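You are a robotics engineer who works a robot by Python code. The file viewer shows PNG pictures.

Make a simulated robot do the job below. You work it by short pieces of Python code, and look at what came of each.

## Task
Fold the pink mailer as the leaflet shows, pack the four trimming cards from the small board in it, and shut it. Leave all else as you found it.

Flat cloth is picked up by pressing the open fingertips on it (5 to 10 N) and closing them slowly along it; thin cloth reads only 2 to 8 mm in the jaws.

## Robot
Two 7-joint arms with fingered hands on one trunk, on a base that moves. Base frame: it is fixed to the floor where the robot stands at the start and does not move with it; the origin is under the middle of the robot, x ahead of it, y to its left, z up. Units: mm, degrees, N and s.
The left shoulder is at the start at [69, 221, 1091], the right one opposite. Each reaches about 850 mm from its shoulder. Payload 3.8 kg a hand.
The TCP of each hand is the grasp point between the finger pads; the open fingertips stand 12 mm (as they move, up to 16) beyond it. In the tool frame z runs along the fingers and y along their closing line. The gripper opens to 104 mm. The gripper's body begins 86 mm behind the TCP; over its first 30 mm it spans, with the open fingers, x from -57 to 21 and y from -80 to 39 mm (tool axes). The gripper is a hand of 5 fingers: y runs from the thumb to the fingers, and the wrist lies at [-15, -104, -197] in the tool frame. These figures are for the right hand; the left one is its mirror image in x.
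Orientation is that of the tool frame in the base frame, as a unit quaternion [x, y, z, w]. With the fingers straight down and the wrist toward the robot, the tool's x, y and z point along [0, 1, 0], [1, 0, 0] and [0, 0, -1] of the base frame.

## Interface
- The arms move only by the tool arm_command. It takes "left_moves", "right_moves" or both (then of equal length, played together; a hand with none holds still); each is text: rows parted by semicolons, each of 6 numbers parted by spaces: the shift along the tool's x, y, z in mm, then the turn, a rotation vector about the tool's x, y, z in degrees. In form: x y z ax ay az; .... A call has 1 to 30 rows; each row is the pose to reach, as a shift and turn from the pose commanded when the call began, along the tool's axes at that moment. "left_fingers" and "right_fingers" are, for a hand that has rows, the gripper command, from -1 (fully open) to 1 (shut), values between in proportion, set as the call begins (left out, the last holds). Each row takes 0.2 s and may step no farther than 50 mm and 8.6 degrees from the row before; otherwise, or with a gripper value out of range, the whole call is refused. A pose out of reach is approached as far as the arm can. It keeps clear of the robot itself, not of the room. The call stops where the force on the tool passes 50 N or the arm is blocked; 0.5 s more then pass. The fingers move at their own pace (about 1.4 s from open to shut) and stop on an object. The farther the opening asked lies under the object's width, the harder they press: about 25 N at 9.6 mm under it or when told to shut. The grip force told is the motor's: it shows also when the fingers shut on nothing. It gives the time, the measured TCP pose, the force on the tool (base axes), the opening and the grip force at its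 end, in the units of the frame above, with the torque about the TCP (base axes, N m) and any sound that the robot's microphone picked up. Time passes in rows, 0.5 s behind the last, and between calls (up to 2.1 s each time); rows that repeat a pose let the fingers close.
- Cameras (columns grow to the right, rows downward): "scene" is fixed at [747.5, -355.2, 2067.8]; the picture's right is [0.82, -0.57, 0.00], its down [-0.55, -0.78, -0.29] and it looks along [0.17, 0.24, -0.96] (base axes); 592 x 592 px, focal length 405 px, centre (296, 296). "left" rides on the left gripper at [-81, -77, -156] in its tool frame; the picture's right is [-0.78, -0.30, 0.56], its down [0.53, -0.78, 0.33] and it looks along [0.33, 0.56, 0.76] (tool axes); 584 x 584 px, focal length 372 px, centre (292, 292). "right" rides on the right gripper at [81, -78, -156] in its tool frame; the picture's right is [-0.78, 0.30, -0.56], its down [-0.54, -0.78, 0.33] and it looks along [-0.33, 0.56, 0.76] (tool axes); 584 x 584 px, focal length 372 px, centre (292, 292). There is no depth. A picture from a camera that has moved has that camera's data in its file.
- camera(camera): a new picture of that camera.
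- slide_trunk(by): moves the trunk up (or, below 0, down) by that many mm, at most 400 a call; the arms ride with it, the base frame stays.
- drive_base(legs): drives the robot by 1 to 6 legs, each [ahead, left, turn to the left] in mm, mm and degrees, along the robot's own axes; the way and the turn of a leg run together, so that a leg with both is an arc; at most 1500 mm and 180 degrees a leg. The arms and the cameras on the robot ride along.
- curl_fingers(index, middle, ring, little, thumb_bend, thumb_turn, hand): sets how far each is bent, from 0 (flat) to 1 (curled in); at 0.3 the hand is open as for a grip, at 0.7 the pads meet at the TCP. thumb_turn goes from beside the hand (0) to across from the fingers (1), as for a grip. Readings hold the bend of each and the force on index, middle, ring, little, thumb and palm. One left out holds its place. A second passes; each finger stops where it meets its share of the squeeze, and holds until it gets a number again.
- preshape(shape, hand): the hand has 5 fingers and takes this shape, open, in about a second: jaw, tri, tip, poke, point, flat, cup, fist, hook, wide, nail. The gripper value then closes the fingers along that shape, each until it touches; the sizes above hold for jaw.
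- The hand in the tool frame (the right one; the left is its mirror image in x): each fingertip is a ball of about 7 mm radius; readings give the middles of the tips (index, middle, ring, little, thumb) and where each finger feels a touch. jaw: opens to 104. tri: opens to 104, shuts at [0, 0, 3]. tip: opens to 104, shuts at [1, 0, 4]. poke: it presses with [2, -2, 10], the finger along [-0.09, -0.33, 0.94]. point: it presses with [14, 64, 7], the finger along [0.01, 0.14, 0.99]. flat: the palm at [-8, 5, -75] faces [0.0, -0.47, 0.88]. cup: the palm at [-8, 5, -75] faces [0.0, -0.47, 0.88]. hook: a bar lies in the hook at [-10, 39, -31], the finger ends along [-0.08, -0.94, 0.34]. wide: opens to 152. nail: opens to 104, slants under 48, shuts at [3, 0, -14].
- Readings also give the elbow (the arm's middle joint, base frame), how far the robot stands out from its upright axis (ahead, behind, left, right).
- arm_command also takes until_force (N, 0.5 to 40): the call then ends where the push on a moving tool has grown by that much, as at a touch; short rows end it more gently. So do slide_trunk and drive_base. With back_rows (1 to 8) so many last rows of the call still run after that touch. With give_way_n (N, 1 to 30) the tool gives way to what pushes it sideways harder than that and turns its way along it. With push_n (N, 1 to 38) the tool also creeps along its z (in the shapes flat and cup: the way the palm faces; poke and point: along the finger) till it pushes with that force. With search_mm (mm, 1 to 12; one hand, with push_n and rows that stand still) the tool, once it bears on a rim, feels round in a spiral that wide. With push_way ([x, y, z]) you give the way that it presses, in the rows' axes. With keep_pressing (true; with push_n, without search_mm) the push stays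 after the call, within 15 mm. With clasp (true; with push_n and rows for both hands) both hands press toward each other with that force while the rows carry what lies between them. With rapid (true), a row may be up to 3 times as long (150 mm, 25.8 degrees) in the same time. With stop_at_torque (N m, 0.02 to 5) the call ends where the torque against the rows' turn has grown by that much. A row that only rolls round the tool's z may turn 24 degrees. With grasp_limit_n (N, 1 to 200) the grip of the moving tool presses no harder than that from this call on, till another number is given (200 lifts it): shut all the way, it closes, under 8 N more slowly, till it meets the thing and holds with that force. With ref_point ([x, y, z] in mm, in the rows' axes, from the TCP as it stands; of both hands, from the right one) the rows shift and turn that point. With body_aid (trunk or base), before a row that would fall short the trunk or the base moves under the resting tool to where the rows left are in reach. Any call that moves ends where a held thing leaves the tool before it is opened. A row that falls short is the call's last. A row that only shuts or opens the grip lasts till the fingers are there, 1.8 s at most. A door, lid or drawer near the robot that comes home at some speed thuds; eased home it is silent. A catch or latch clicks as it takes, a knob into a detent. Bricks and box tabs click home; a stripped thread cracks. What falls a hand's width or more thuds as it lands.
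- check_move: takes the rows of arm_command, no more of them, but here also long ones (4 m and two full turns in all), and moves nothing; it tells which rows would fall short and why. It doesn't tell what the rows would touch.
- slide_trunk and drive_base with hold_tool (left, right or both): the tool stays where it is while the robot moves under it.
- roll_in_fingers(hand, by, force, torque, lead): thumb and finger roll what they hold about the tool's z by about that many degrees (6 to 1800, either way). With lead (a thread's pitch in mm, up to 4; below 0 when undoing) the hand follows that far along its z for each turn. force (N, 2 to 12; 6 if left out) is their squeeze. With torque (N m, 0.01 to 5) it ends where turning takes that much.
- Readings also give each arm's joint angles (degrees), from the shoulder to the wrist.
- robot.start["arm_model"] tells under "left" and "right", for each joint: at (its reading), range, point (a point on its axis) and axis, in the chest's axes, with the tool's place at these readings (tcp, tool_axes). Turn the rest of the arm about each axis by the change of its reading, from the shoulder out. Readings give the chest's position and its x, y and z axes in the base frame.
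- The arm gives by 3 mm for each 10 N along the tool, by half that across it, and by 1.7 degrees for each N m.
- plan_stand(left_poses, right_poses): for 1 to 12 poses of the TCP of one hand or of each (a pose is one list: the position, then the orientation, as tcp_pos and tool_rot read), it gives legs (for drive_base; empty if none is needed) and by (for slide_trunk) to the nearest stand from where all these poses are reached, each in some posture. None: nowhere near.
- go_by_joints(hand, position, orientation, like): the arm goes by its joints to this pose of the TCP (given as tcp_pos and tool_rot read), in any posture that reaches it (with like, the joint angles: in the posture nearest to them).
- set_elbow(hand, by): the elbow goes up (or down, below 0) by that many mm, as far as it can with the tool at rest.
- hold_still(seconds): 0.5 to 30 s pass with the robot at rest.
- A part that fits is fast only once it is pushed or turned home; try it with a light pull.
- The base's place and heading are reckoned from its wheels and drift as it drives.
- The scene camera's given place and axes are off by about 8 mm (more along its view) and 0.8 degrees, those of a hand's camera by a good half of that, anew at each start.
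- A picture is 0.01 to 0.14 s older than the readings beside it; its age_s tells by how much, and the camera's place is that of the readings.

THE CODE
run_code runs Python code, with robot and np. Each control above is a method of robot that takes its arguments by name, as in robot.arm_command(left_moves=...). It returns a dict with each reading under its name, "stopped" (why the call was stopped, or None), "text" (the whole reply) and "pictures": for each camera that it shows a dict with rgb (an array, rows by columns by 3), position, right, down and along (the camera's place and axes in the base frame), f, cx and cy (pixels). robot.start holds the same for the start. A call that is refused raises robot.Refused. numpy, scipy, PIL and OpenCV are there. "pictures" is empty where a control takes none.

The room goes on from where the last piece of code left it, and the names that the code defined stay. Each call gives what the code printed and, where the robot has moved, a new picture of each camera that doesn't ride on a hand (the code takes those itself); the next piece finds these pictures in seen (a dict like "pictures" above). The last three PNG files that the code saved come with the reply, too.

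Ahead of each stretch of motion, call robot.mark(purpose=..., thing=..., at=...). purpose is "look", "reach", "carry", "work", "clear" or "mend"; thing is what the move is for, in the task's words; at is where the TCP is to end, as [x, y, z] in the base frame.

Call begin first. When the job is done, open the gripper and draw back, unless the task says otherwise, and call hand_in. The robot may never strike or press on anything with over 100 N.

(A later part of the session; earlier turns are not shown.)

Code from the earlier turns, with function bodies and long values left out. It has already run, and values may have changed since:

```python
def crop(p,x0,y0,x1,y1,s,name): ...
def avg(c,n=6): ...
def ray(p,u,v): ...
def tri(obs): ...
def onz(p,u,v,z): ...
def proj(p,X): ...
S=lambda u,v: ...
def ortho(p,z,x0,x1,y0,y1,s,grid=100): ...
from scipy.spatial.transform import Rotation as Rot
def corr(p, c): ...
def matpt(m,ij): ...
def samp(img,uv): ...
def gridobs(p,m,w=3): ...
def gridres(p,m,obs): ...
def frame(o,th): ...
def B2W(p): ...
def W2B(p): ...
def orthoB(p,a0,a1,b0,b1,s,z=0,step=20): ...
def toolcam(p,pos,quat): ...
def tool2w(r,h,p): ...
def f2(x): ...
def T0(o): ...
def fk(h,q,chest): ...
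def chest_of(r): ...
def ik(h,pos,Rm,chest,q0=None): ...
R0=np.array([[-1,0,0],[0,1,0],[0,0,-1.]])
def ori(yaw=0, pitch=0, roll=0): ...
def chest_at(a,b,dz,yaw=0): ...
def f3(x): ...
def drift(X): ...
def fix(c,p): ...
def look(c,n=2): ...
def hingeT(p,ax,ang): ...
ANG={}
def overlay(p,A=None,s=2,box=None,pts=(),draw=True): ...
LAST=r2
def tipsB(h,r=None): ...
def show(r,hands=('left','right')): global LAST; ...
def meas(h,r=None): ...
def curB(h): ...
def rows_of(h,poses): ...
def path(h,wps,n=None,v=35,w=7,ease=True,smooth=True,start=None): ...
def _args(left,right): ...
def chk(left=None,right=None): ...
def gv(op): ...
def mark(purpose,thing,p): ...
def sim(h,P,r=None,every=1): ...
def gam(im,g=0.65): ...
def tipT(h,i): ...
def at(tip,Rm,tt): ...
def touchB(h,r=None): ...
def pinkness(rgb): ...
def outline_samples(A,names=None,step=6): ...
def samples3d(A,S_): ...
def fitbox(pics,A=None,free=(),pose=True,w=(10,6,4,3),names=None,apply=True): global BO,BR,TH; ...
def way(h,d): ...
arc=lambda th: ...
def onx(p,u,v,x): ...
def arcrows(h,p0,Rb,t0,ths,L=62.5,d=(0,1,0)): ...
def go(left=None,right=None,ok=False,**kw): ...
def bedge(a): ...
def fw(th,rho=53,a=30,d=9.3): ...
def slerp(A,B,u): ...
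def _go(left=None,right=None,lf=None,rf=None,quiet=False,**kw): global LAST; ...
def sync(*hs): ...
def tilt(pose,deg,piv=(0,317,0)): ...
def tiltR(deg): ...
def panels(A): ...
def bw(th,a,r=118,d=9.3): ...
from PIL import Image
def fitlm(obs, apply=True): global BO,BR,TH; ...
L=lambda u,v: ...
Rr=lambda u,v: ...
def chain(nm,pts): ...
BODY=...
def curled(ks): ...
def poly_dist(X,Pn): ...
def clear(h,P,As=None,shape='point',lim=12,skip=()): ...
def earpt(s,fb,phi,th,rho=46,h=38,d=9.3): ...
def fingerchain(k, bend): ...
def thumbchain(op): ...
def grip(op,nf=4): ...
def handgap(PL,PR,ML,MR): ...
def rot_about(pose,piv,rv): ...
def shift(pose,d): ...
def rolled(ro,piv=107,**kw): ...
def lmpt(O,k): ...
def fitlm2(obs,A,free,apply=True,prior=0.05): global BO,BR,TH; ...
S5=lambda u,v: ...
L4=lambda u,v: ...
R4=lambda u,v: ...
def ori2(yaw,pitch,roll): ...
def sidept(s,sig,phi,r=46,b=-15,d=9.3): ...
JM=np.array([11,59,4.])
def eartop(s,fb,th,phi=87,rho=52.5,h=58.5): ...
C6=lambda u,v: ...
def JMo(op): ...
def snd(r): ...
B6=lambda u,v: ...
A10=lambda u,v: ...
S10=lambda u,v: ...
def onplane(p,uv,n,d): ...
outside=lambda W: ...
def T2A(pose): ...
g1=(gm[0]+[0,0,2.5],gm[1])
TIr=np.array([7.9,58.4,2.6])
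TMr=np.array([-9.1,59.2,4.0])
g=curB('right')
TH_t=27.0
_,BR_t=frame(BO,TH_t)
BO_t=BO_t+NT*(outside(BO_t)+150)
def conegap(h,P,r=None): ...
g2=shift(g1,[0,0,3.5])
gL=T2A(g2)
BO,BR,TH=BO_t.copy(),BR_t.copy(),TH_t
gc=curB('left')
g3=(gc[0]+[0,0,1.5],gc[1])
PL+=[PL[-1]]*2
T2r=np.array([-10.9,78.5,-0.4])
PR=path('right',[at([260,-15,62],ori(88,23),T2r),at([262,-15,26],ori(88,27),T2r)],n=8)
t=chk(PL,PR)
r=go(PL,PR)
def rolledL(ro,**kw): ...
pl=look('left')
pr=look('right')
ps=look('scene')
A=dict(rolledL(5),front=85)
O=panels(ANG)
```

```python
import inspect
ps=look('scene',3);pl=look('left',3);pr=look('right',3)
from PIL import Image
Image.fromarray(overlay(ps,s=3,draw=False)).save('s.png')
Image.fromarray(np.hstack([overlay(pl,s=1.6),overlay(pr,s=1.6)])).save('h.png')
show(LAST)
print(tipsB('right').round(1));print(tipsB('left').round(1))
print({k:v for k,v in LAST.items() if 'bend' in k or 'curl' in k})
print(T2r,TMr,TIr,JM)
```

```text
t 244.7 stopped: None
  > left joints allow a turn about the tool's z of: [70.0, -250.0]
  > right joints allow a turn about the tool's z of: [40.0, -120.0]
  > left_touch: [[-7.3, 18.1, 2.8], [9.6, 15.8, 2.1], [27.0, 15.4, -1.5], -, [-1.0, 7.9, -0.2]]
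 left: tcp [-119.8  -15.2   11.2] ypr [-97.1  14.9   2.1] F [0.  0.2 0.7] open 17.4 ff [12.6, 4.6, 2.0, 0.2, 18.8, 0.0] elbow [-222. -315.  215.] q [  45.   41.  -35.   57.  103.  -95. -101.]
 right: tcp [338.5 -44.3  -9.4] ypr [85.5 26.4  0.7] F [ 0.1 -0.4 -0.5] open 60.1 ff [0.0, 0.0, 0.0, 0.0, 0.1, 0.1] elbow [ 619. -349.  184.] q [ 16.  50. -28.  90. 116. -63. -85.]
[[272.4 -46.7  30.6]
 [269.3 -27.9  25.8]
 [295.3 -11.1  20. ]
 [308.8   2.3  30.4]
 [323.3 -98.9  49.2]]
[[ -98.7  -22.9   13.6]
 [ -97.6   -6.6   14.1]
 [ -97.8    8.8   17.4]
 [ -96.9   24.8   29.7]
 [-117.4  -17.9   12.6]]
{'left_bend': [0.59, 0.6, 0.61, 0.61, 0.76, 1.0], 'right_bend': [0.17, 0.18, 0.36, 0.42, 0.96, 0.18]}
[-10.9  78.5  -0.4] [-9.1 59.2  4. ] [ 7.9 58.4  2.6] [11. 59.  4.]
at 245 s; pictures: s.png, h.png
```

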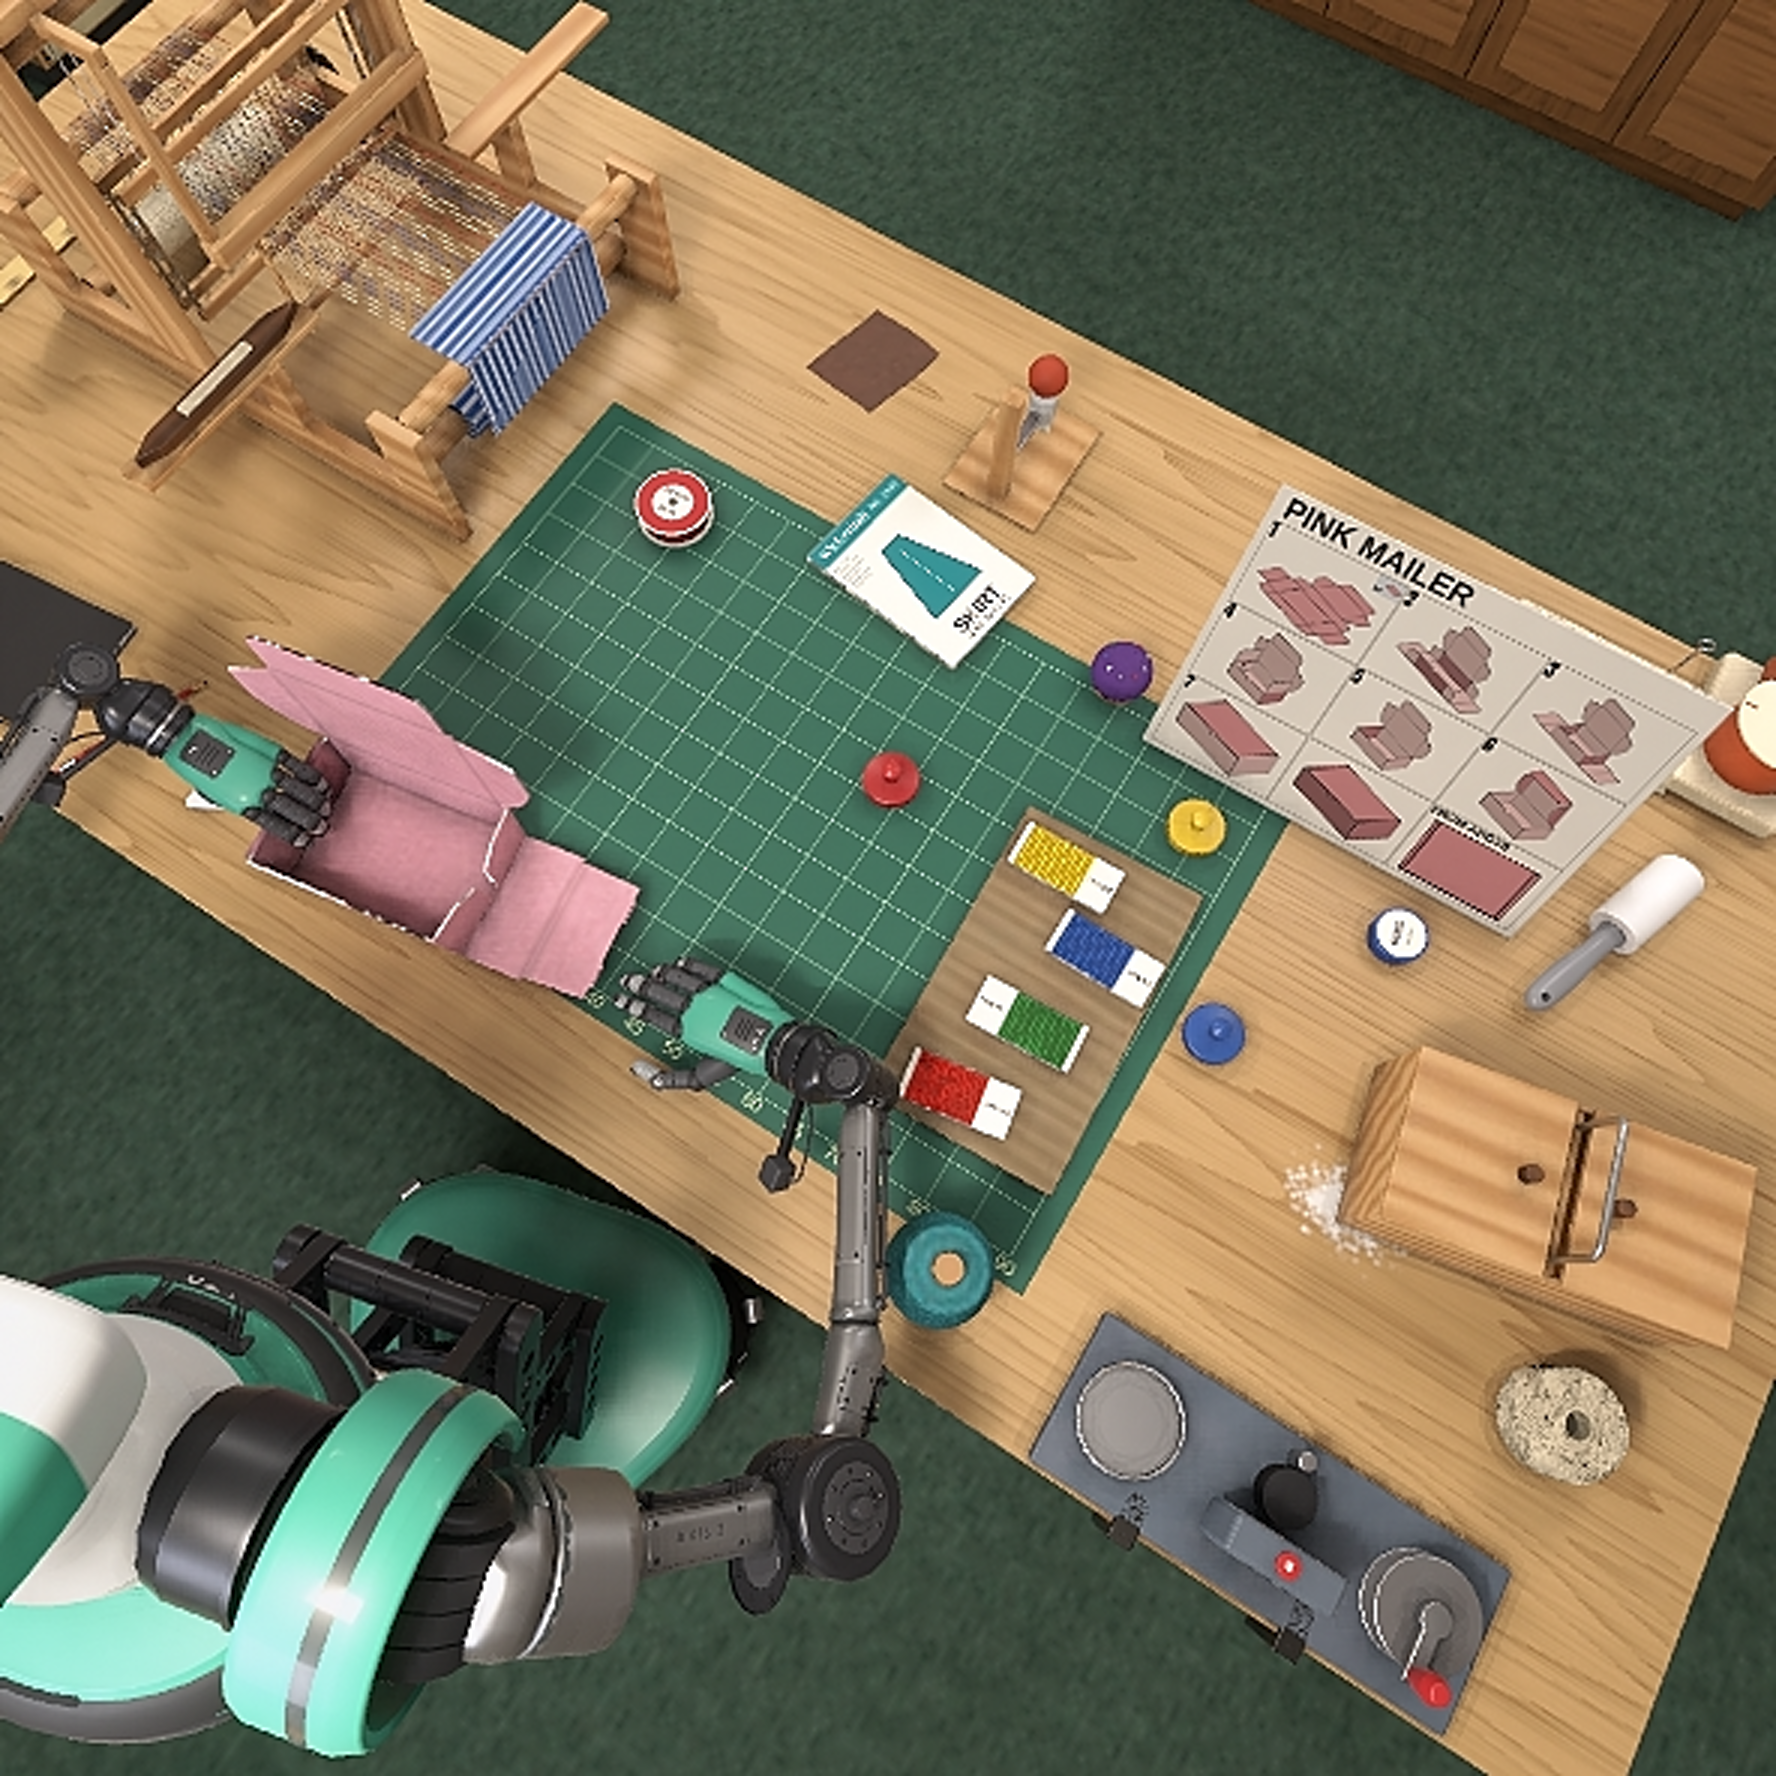

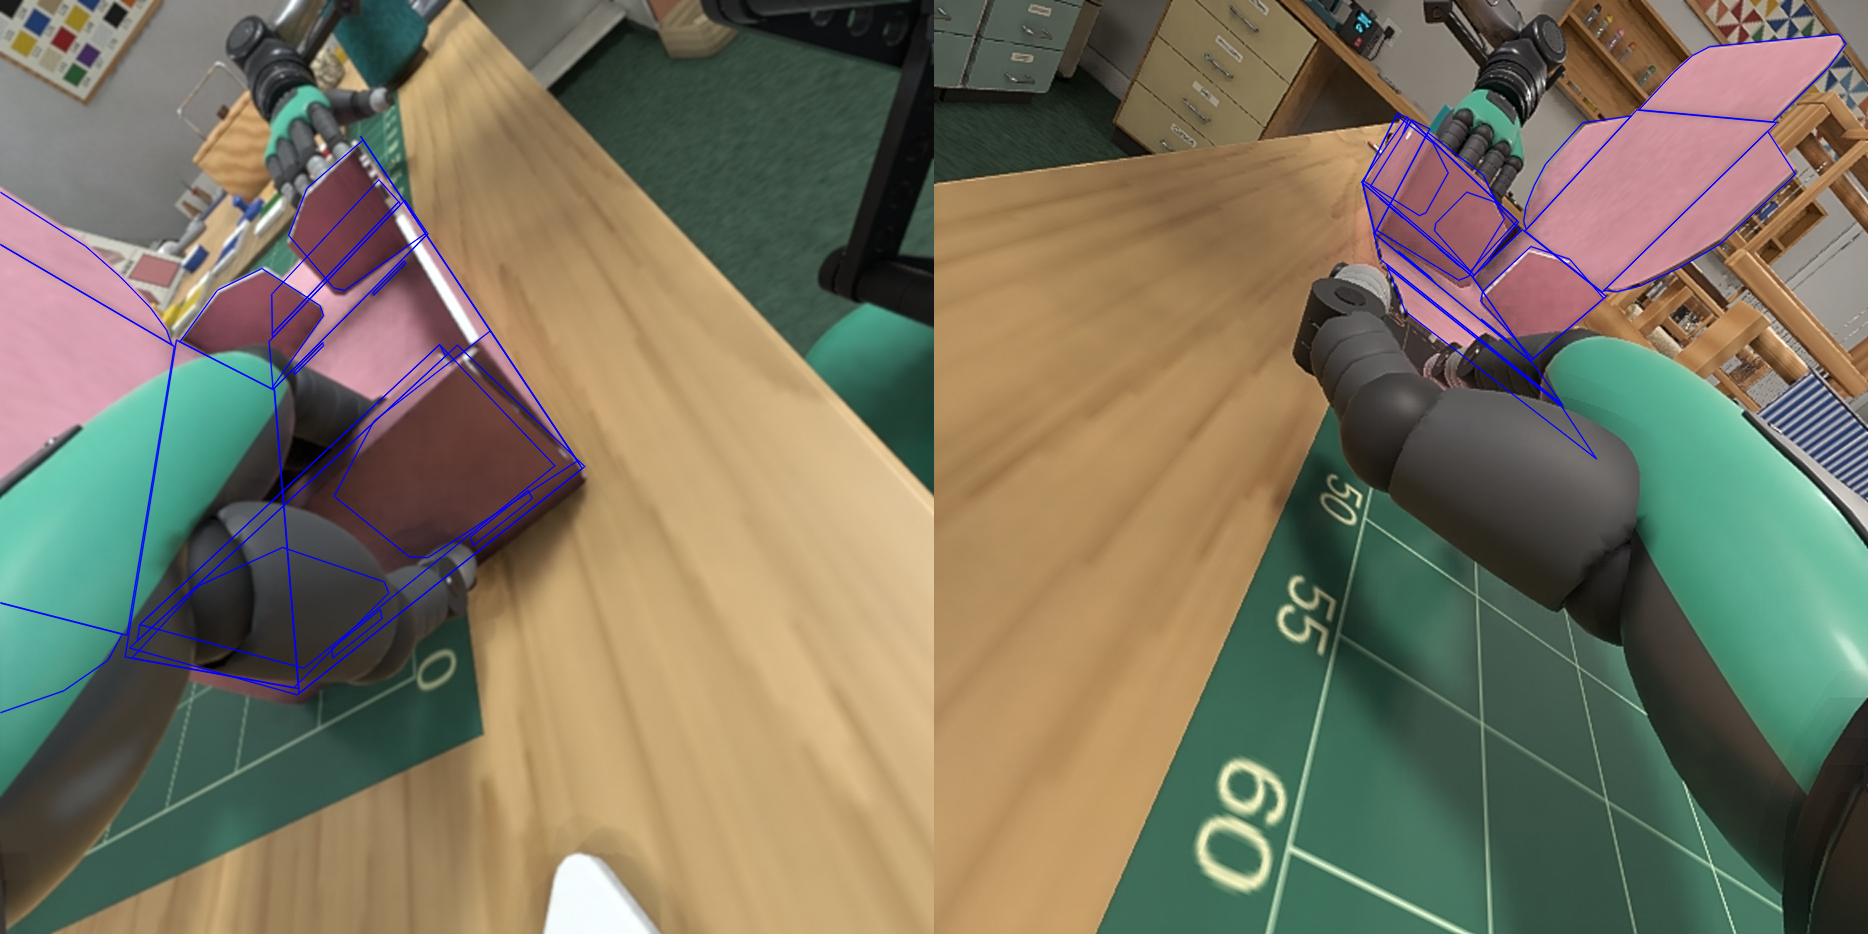

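```python
print(BODY)
r=robot.camera(camera='right');print([k for k in r.keys()]);print(r['text'][:1500])
```

```text
[('palm', array([  8.,  14., -85.]), 16.0), ('palm', array([  6.86,   8.43, -89.29]), 16.857142857142858), ('palm', array([  5.71,   2.86, -93.57]), 17.714285714285715), ('palm', array([  4.57,  -2.71, -97.86]), 18.57142857142857), ('palm', array([   3.43,   -8.29, -102.14]), 19.42857142857143), ('palm', array([   2.29,  -13.86, -106.43]), 20.285714285714285), ('palm', array([   1.14,  -19.43, -110.71]), 21.142857142857146), ('palm', array([   0.,  -25., -115.]), 22.0), ('palm', array([  -0.94,  -29.94, -120.12]), 23.125), ('palm', array([  -1.88,  -34.88, -125.25]), 24.25), ('palm', array([  -2.81,  -39.81, -130.38]), 25.375), ('palm', array([  -3.75,  -44.75, -135.5 ]), 26.5), ('palm', array([  -4.69,  -49.69, -140.62]), 27.625), ('palm', array([  -5.62,  -54.62, -145.75]), 28.75), ('palm', array([  -6.56,  -59.56, -150.88]), 29.875), ('palm', array([  -7.5,  -64.5, -156. ]), 31.0), ('palm', array([  -8.44,  -69.44, -161.12]), 32.125), ('palm', array([  -9.38,  -74.38, -166.25]), 33.25), ('palm', array([ -10.31,  -79.31, -171.38]), 34.375), ('palm', array([ -11.25,  -84.25, -176.5 ]), 35.5), ('palm', array([ -12.19,  -89.19, -181.62]), 36.625), ('palm', array([ -13.12,  -94.12, -186.75]), 37.75), ('palm', array([ -14.06,  -99.06, -191.88]), 38.875), ('palmT', array([ -15., -104., -197.]), 40), ('palm', array([-40.,  14., -88.]), 17.0), ('palm', array([-38.67,   7.5 , -92.5 ]), 17.833333333333336), ('palm', array([-37.33,   1.  , -97.  ]), 18.666666666666668), ('palm', array([ -36. ,   -5.5, -101.5]), 19.5), ('palm', array([ -34.67,  -12.  , -106.  ]), 20.333333333333332), ('palm', array([ -33.33,  -18.5 , -110.5 ]), 21.166666666666668), ('palm', array([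 -32.,  -25., -115.]), 22.0), ('palm', array([ -30.94,  -29.94, -120.12]), 23.125), ('palm', array([ -29.88,  -34.88, -125.25]), 24.25), ('palm', array([ -28.81,  -39.81, -130.38]), 25.375), ('palm', array([ -27.75,  -44.75, -135.5 ]), 26.5), ('palm', array([ -26.69,  -49.69, -140.62]), 27.625), ('palm', array([ -25.62,  -54.62, -145.75]), 28.75), ('palm', array([ -24.56,  -59.56, -150.88]), 29.875), ('palm', array([ -23.5,  -64.5, -156. ]), 31.0), ('palm', array([ -22.44,  -69.44, -161.12]), 32.125), ('palm', array([ -21.38,  -74.38, -166.25]), 33.25), ('palm', array([ -20.31,  -79.31, -171.38]), 34.375), ('palm', array([ -19.25,  -84.25, -176.5 ]), 35.5), ('palm', array([ -18.19,  -89.19, -181.62]), 36.625), ('palm', array([ -17.12,  -94.12, -186.75]), 37.75), ('palm', array([ -16.06,  -99.06, -191.88]), 38.875), ('palmT', array([ -15., -104., -197.]), 40), ('palm', array([-16.,  18., -85.]), 18.0), ('palm', array([-15.86,  11.86, -88.86]), 19.142857142857146), ('palm', array([-15.71,   5.71, -92.71]), 20.285714285714285), ('palm', array([-15.57,  -0.43, -96.57]), 21.428571428571427), ('palm', array([ -15.43,   -6.57, -100.43]), 22.57142857142857), ('palm', array([ -15.29,  -12.71, -104.29]), 23.714285714285715), ('palm', array([ -15.14,  -18.86, -108.14]), 24.857142857142858), ('palmT', array([ -15.,  -25., -112.]), 26), ('cam', array([ -15., -104., -197.]), 10.0), ('cam', array([  -8.6 , -102.27, -194.27]), 10.133333333333335), ('cam', array([  -2.2 , -100.53, -191.53]), 10.266666666666667), ('cam', array([   4.2,  -98.8, -188.8]), 10.4), ('cam', array([  10.6 ,  -97.07, -186.07]), 10.533333333333335), ('cam', array([  17.  ,  -95.33, -183.33]), 10.666666666666668), ('cam', array([  23.4,  -93.6, -180.6]), 10.8), ('cam', array([  29.8 ,  -91.87, -177.87]), 10.933333333333334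), ('cam', array([  36.2 ,  -90.13, -175.13]), 11.066666666666666), ('cam', array([  42.6,  -88.4, -172.4]), 11.2), ('cam', array([  49.  ,  -86.67, -169.67]), 11.333333333333334), ('cam', array([  55.4 ,  -84.93, -166.93]), 11.466666666666665), ('cam', array([  61.8,  -83.2, -164.2]), 11.600000000000001), ('cam', array([  68.2 ,  -81.47, -161.47]), 11.733333333333334), ('cam', array([  74.6 ,  -79.73, -158.73]), 11.866666666666665), ('cam', array([  81.,  -78., -156.]), 12.0), ('cam', array([  83.5,  -82. , -162. ]), 19.0), ('camT', array([  86.,  -86., -168.]), 26)]
['stopped', 'text', 'taken', 'pictures']
taken
at 245 s; pictures: none, as the robot has not moved
```

```python
T=tool2w(LAST,'right',LAST['right_fingertips'])
print(LAST['right_fingertips'])
im=overlay(ps,s=10,box=(170,290,270,380),pts=T)
Image.fromarray(im).save('a.png')
im=overlay(pl,s=6,box=(130,0,290,160),pts=T,draw=False)
Image.fromarray(im).save('b.png')
```

```text
[[7.7, 76.6, -6.5], [-10.9, 78.5, -0.4], [-29.6, 53.9, -6.4], [-43.8, 47.4, -21.4], [56.2, 35.8, -46.9]]
at 245 s; pictures: a.png, b.png
```

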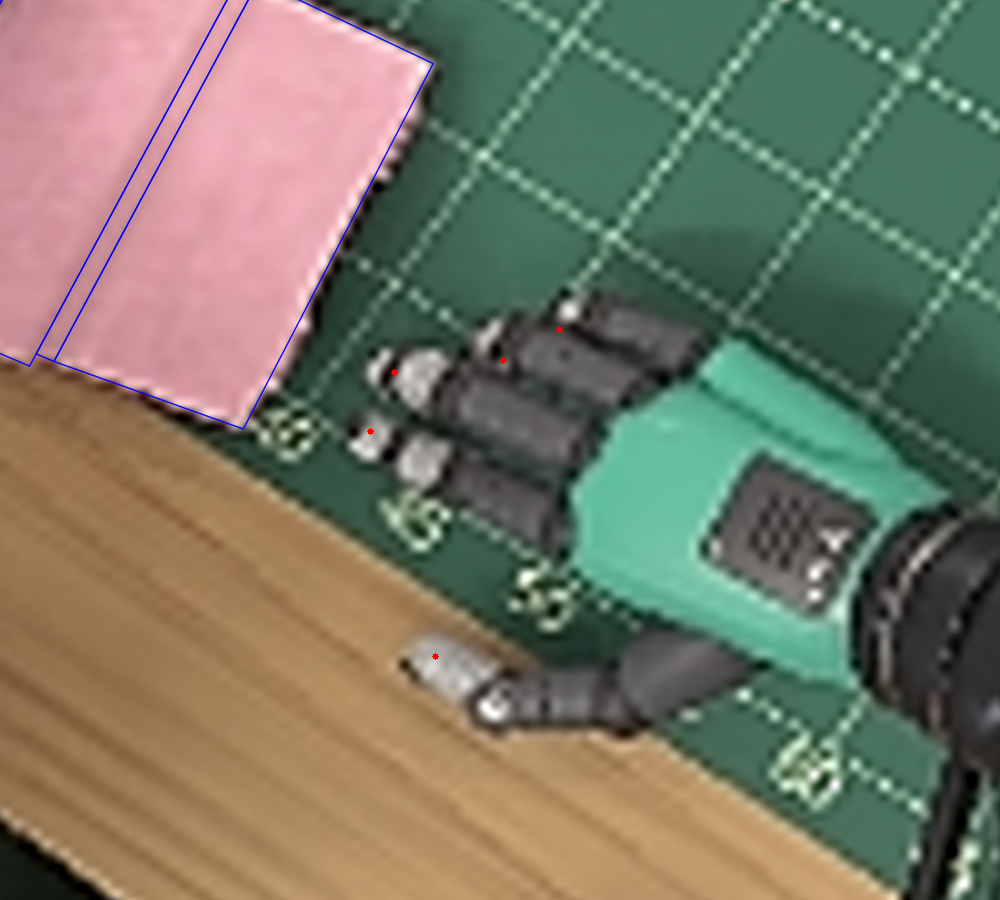

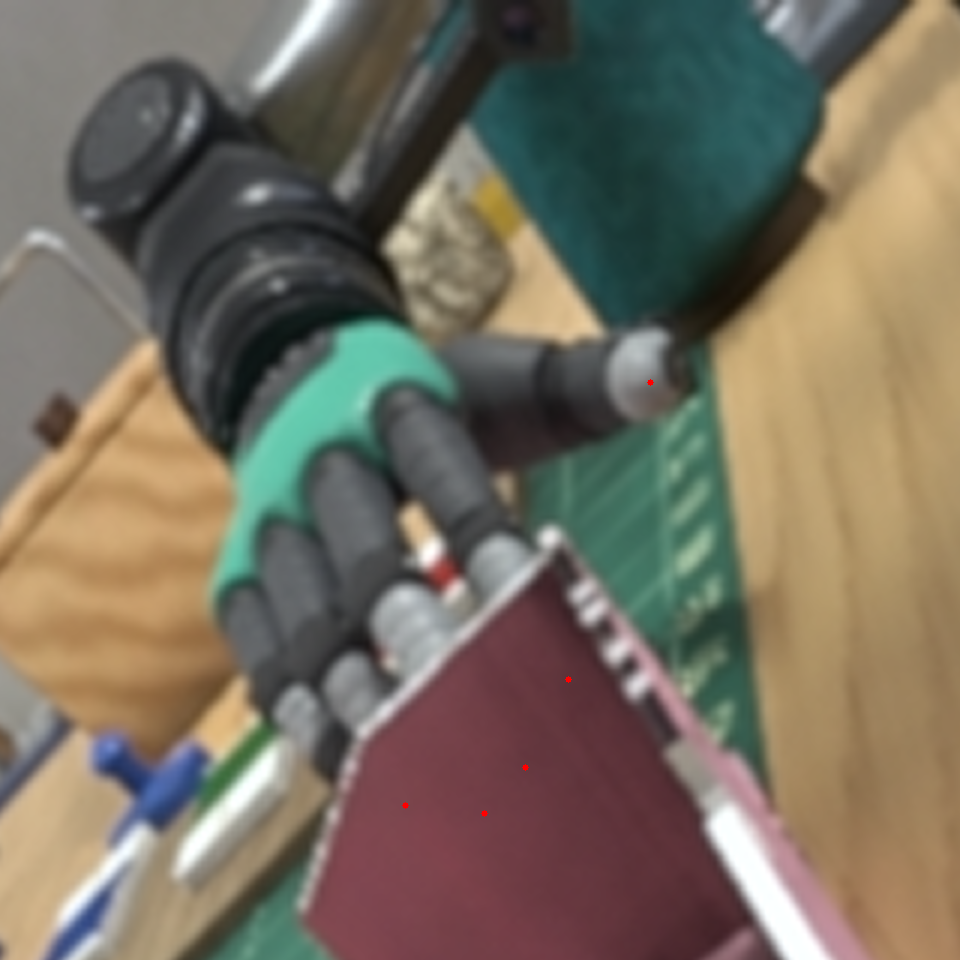

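```python
Rm=ori(86,26.5,0)
P=path('right',[at((252,-24,13),Rm,T2r)],v=12)
chk(right=P);conegap('right',P[-1:])
mark('reach','right side wall of the pink mailer',at((226,-22,7),Rm,T2r)[0])
r=go(right=P)
print(tipsB('right').round(1),r['right_bend'],r['right_fingertips'])
```

```text
check: every row is in reach
right fingertips at the last pose, as now bent (base frame): [[698.0, 11.0, 899.0], [712.0, 24.0, 895.0], [740.0, 10.0, 889.0], [759.0, 6.0, 899.0], [680.0, -59.0, 918.0]]
cone gap [37]
t 245.8 stopped: None
  > right joints allow a turn about the tool's z of: [40.0, -120.0]
  > left_touch: [[-6.6, 17.7, 2.9], [9.5, 15.9, 1.8], [27.1, 14.8, -0.5], -, [-1.1, 8.0, 0.4]]
 right: tcp [321.5 -39.3 -23.1] ypr [85.7 26.1  0.4] F [ 0.5 -0.2 -0.4] open 59.8 ff [0.0, 0.1, 0.0, 0.1, 0.0, 0.0] elbow [ 608. -342.  178.] q [ 18.  48. -30.  88. 113. -62. -85.]
[[255.2 -42.   16.5]
 [252.1 -23.2  11.8]
 [262.7  -5.9  13.1]
 [278.5  10.3  28.8]
 [306.  -94.2  35.1]] [0.17, 0.18, 0.22, 0.19, 0.94, 0.18] [[7.7, 76.6, -6.5], [-10.9, 78.5, -0.4], [-28.9, 70.8, -5.8], [-46.1, 64.6, -26.4], [56.2, 35.8, -46.9]]
at 246 s; pictures: scene
```

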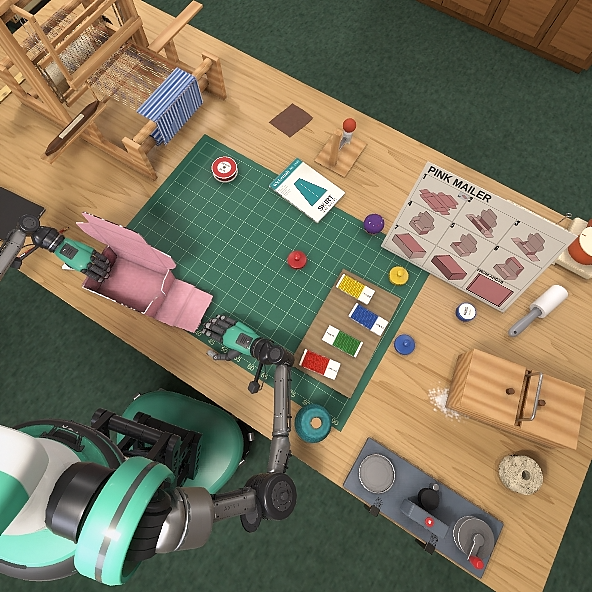

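```python
P=path('right',[at((243,-23,8.5),Rm,T2r),at((225,-22,8),Rm,T2r)],v=9)
chk(right=P)
r=go(right=P)
print(tipsB('right').round(1),r['right_bend'])
ps=look('scene',3);pr=look('right',3)
T=tool2w(LAST,'right',LAST['right_fingertips'])
Image.fromarray(overlay(ps,s=8,box=(70,200,280,380),pts=T)).save('a.png')
Image.fromarray(overlay(pr,s=2,pts=T)).save('b.png')
```

```text
check: every row is in reach
right fingertips at the last pose, as now bent (base frame): [[685.0, 35.0, 893.0], [700.0, 48.0, 890.0], [720.0, 48.0, 891.0], [743.0, 43.0, 906.0], [667.0, -35.0, 913.0]]
t 247.4 stopped: None
  > right joints allow a turn about the tool's z of: [40.0, -120.0]
  > left_touch: [[-7.6, 18.5, 2.8], [10.3, 16.7, 2.1], [26.4, 14.7, -1.1], -, [-1.4, 8.1, -0.8]]
  > right_touch: [-, [-8.8, 79.3, -34.7], -, -, -]
 right: tcp [295.3 -37.9 -28.4] ypr [85.6 26.1  0.4] F [-0.3 -0.2  0.1] open 59.9 ff [0.0, 0.4, 0.0, 0.0, 0.0, 0.0] elbow [ 598. -334.  171.] q [ 20.  45. -33.  88. 111. -60. -83.]
[[229.1 -40.4  11.2]
 [224.8 -21.8   7.5]
 [230.7  -3.8  13.6]
 [249.2  15.4  27.4]
 [279.8 -92.7  29.8]] [0.17, 0.18, 0.16, 0.11, 0.95, 0.18]
at 247 s; pictures: scene, a.png, b.png
```

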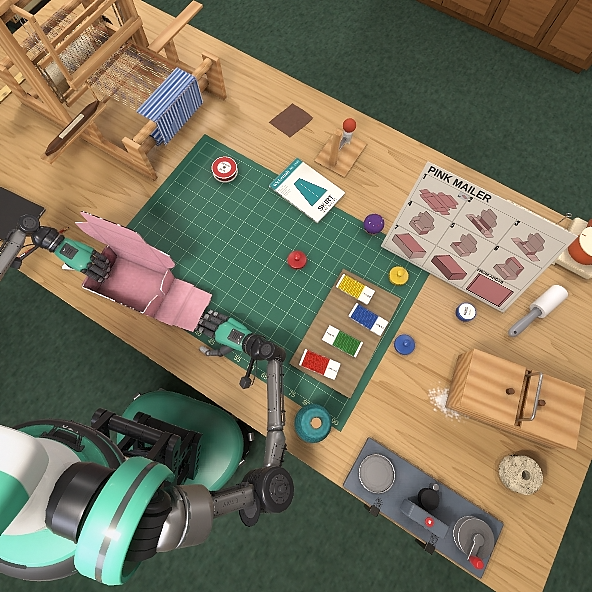

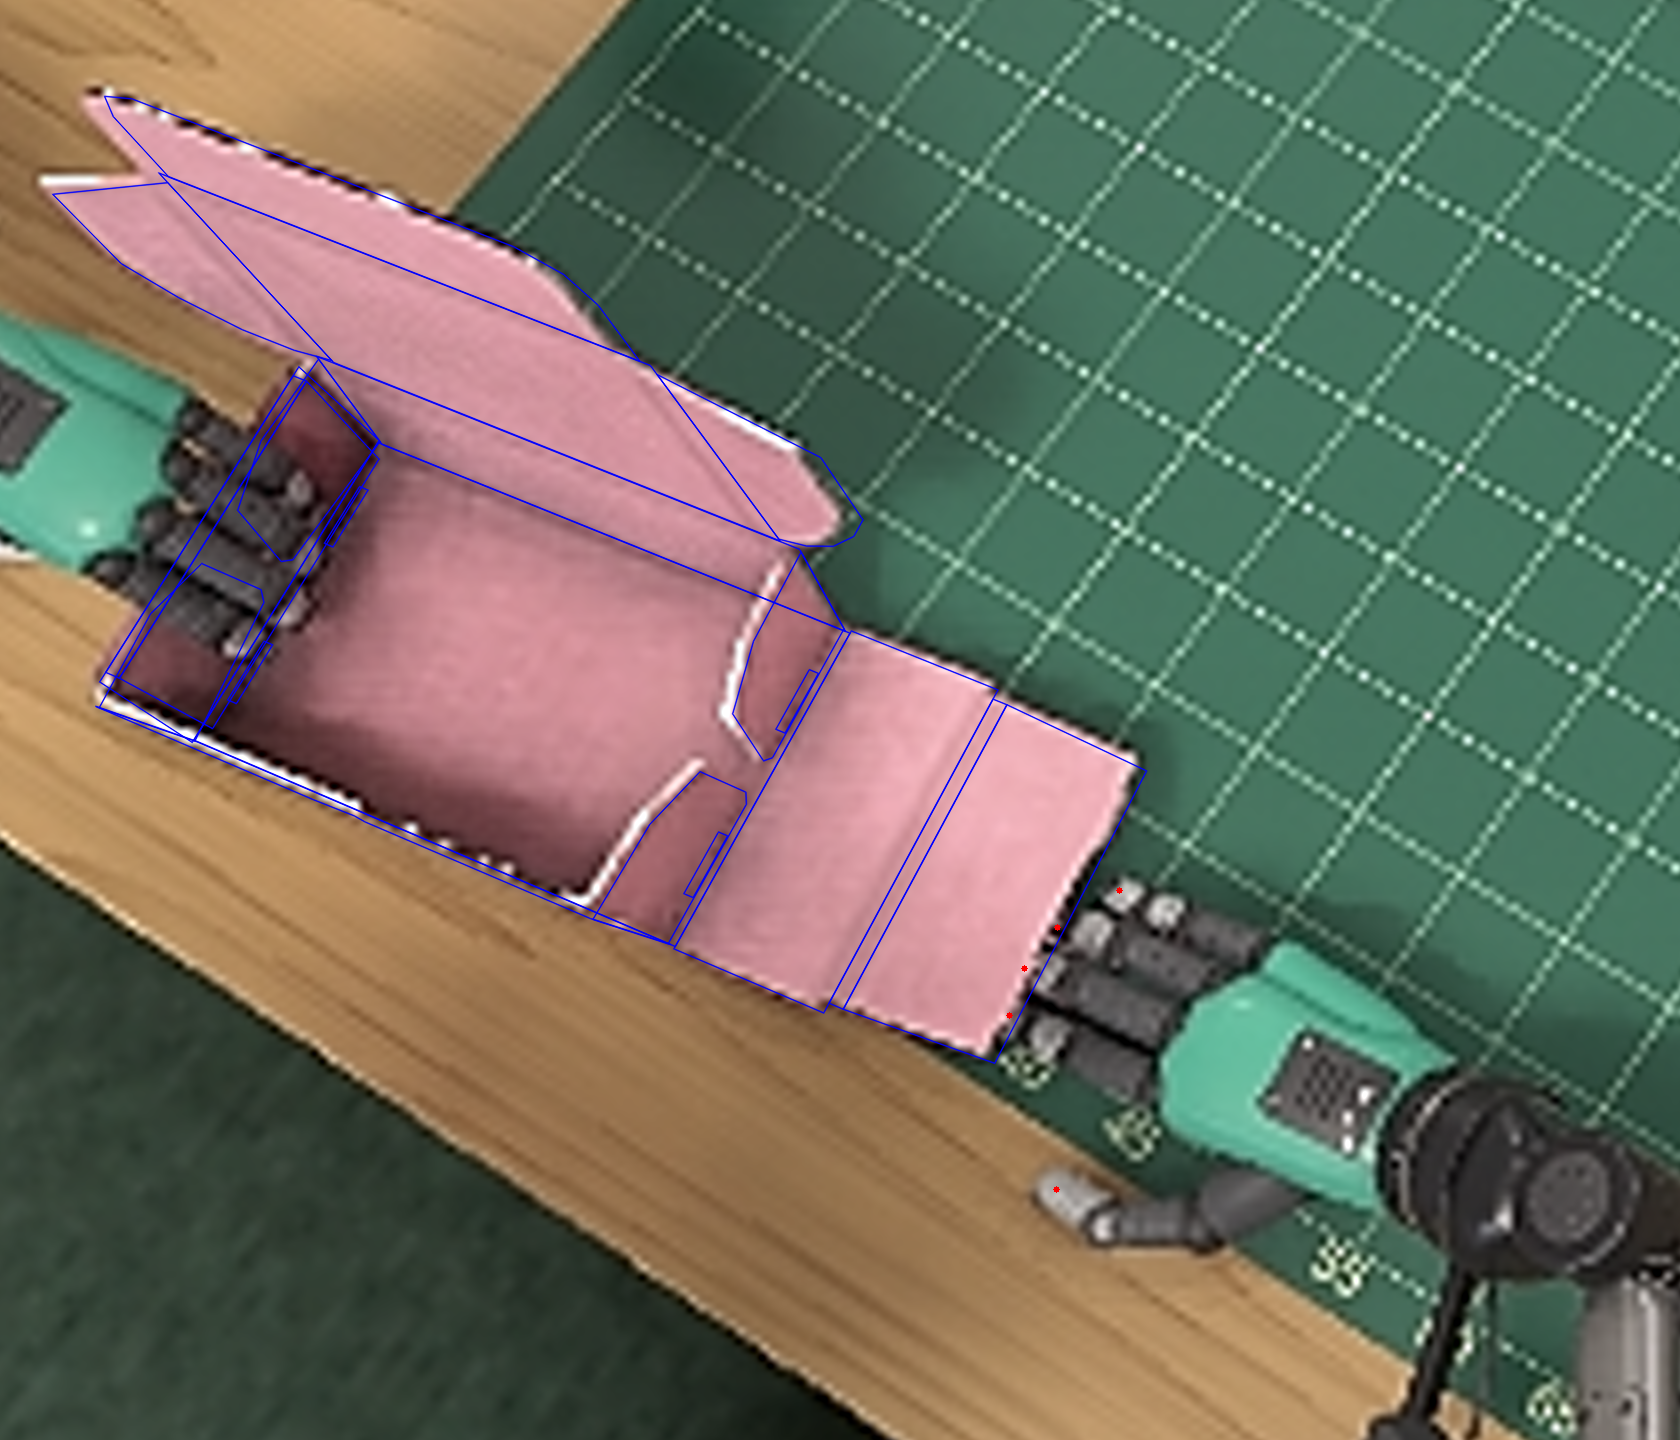

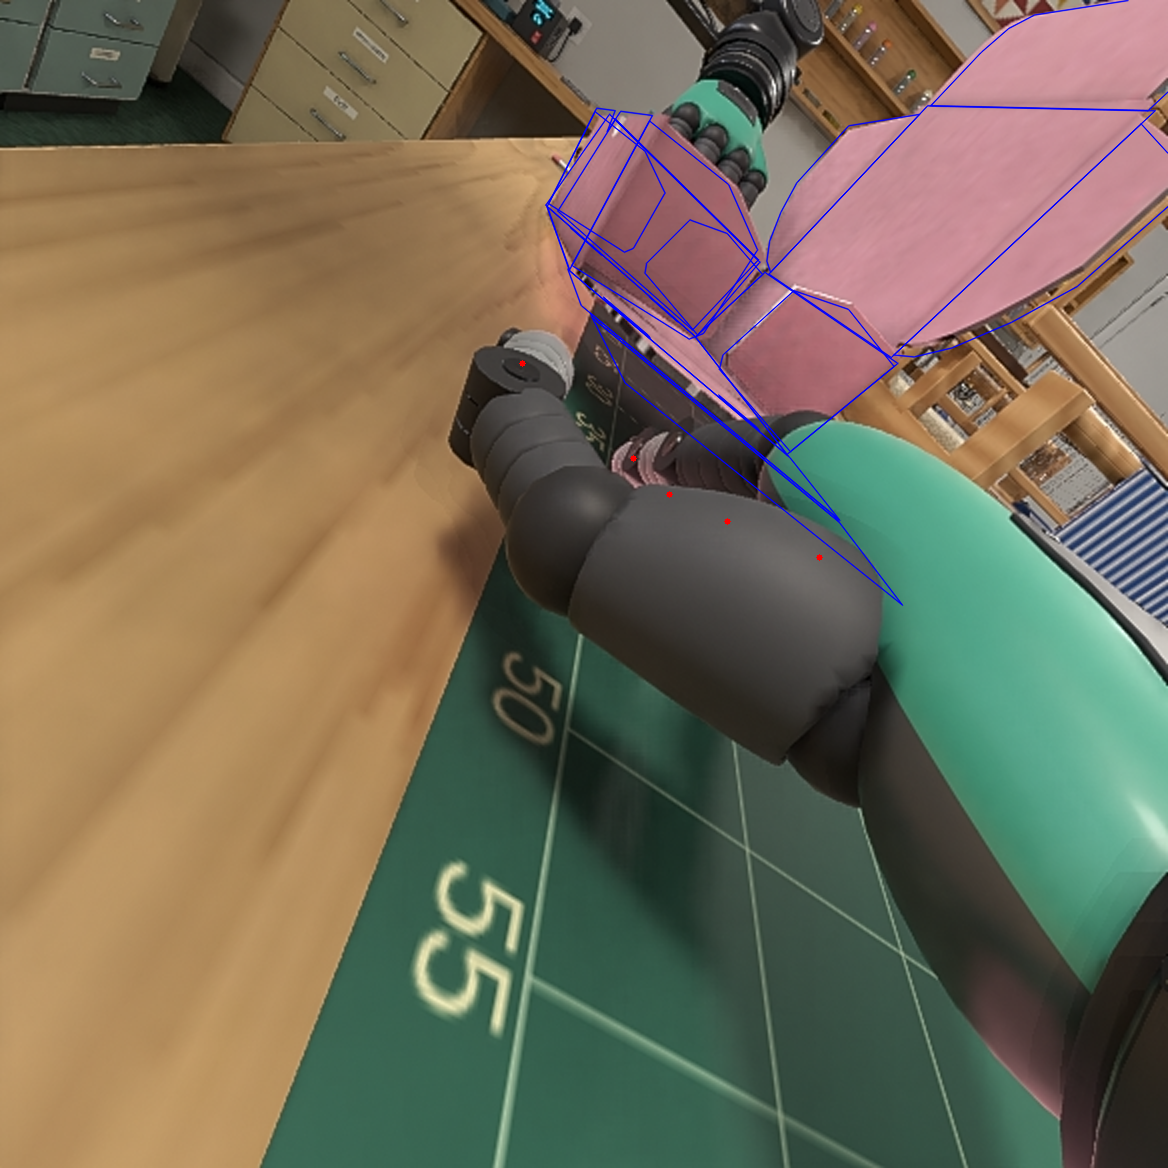

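```python
p0,R0L=curB('left');e=Rot.from_matrix(R0L@R0.T).as_euler('ZXY',degrees=True);print(p0,e)
piv=np.array([-107.5,-15,12.5])
PLu=[rot_about((p0,R0L),piv,[0,d,0]) for d in np.linspace(0,17,6)[1:]]
print([ (p.round(1),Rot.from_matrix(q@R0.T).as_euler('ZXY',degrees=True).round(1)) for p,q in PLu[-1:]])
A0=dict(ANG,roll=0,lift=0,tilt=0,sR=15)
Rh=ori(-95,-5,0)
hold=at((-40,-4,7),Rh,JMo(66));print(hold[0])
clear('left',[hold,shift(hold,[0,0,10])],A0,grip(66))
chk(left=PLu+path('left',[shift(hold,[0,0,8])],start=PLu[-1]))
sim('left',[hold])
# right phase 1
def Rr1(s): return ori(np.interp(s,[20,86],[86,90]),np.interp(s,[20,86],[26.5,13]),0)
W1=[at(sidept(1,s,8,46,-18),Rr1(s),T2r) for s in (24,40,56,72,86)]
print([sidept(1,s,8,46,-18).round() for s in (24,40,56,72,86)])
sim('right',W1);conegap('right',W1)
```

```text
[-119.81  -15.22   11.2 ] [-97.08  14.91   2.11]
[(array([-119.7,  -15.2,   14.9]), array([-96.8,  -2. ,   0. ]))]
[-79.99 -11.54  18.1 ]
1 [-80. -12.  18.] low f0T 1 ['base:f0T -0', 'efL:th 4', 'sL:th 1', 'tL:th 1', 'iL:th 6']
2 [-80. -12.  28.] low f0T 11 ['base:f0T 10', 'efL:th 6', 'sL:th 2', 'tL:th 2', 'iL:th 8']
check: every row is in reach
left fingertips at the last pose, as now bent (base frame): [[555.0, 292.0, 902.0], [569.0, 300.0, 902.0], [584.0, 308.0, 905.0], [599.0, 313.0, 917.0], [552.0, 311.0, 907.0]]
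1 [-80. -12.  18.] 0.0 [ 46.  42. -42.  76.  87. -88. -80.] elbow [-224. -313.  219.] d 524
[array([215., -18.,  45.]), array([198., -18.,  73.]), array([174., -18.,  96.]), array([145., -18., 110.]), array([118., -18., 116.])]
1 [284. -34.  11.] 0.0 [ 23.  47. -33.  93. 110. -60. -77.] elbow [ 604. -326.  181.] d 470
2 [270. -32.  43.] 0.0 [ 28.  48. -36.  98. 105. -60. -67.] elbow [ 605. -312.  192.] d 453
3 [248. -31.  69.] 0.0 [ 34.  46. -38. 101. 100. -62. -59.] elbow [ 597. -292.  198.] d 443
4 [221. -30.  89.] 0.0 [ 40.  43. -42. 101.  94. -65. -51.] elbow [ 581. -270.  202.] d 439
5 [194. -29.  98.] 0.0 [ 44.  39. -45. 101.  90. -67. -45.] elbow [ 561. -250.  204.] d 442
cone gap [54, 60, 63, 61, 58]
at 247 s; pictures: scene
```

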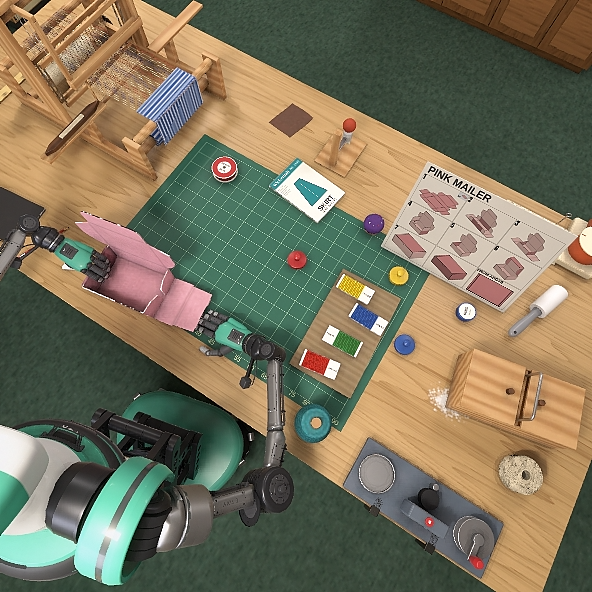

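```python
mark('work','right side wall of the pink mailer',W1[-1][0])
PR=path('right',[at((221,-20,19),Rm,T2r)],n=5)
r=go(left=PLu,right=PR)
print(tipsB('left').round(1))
hold=at((-40,-4,7),Rh,JMo(70))
PL=[curB('left')]+path('left',[shift(hold,[-12,0,12]),shift(hold,[0,0,9])],v=14)
r=go(left=PL,lf=gv(70))
print(tipsB('left').round(1))
ps=look('scene',3);pr=look('right',3)
T=tool2w(LAST,'right',LAST['right_fingertips'])
Image.fromarray(overlay(ps,A0,s=8,box=(70,200,280,380),pts=T)).save('a.png')
Image.fromarray(overlay(pr,A0,s=2,pts=T)).save('b.png')
```

```text
t 248.9 stopped: None
  > left joints allow a turn about the tool's z of: [90.0, -230.0]
  > right joints allow a turn about the tool's z of: [40.0, -120.0]
  > left_touch: [[-6.1, 16.9, 3.7], [9.7, 14.7, 1.9], [26.8, 12.3, 0.2], -, [-1.1, 5.6, -0.4]]
  > right_touch: [-, [-7.5, 82.9, -37.8], -, -, -]
 left: tcp [-117.9  -15.3   13.7] ypr [-96.8  -1.8   0. ] F [0.2 0.3 2.1] open 15.5 ff [12.0, 5.1, 0.7, 0.0, 17.7, 0.0] elbow [-233. -318.  228.] q [ 48.  45. -42.  71.  93. -90. -89.]
 right: tcp [291.8 -35.2 -17.9] ypr [85.6 26.1  0.4] F [ 0.4 -0.6  0. ] open 60.2 ff [0.0, 0.7, 0.0, 0.0, 0.0, 0.0] elbow [ 599. -333.  175.] q [ 21.  46. -33.  90. 111. -59. -81.]
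[[ -98.2  -22.9   10.6]
 [ -98.3   -7.5   11.2]
 [ -96.5    9.1   14.4]
 [ -92.    25.1   25.2]
 [-116.6  -17.2   13.6]]
t 255.4 stopped: None
  > left joints allow a turn about the tool's z of: [110.0, -200.0]
  > left_touch: [-, -, -, -, [-1.0, -40.2, -32.1]]
  > right_touch: [-, [-11.3, 84.0, -14.4], -, -, -]
 left: tcp [-82.6 -11.   26.1] ypr [-94.9  -4.9   0.1] F [-3.5 -0.6  1.2] open 72.0 ff [0.0, 0.1, 0.0, 0.0, 3.9, 0.0] elbow [-231. -312.  225.] q [ 48.  43. -44.  77.  89. -88. -79.]
[[ -42.   -20.2   17.7]
 [ -39.6   -4.1   18.6]
 [ -37.5   12.5   22.3]
 [ -34.7   26.9   35.1]
 [-127.5   -7.4   26.8]]
at 255 s; pictures: scene, a.png, b.png
```

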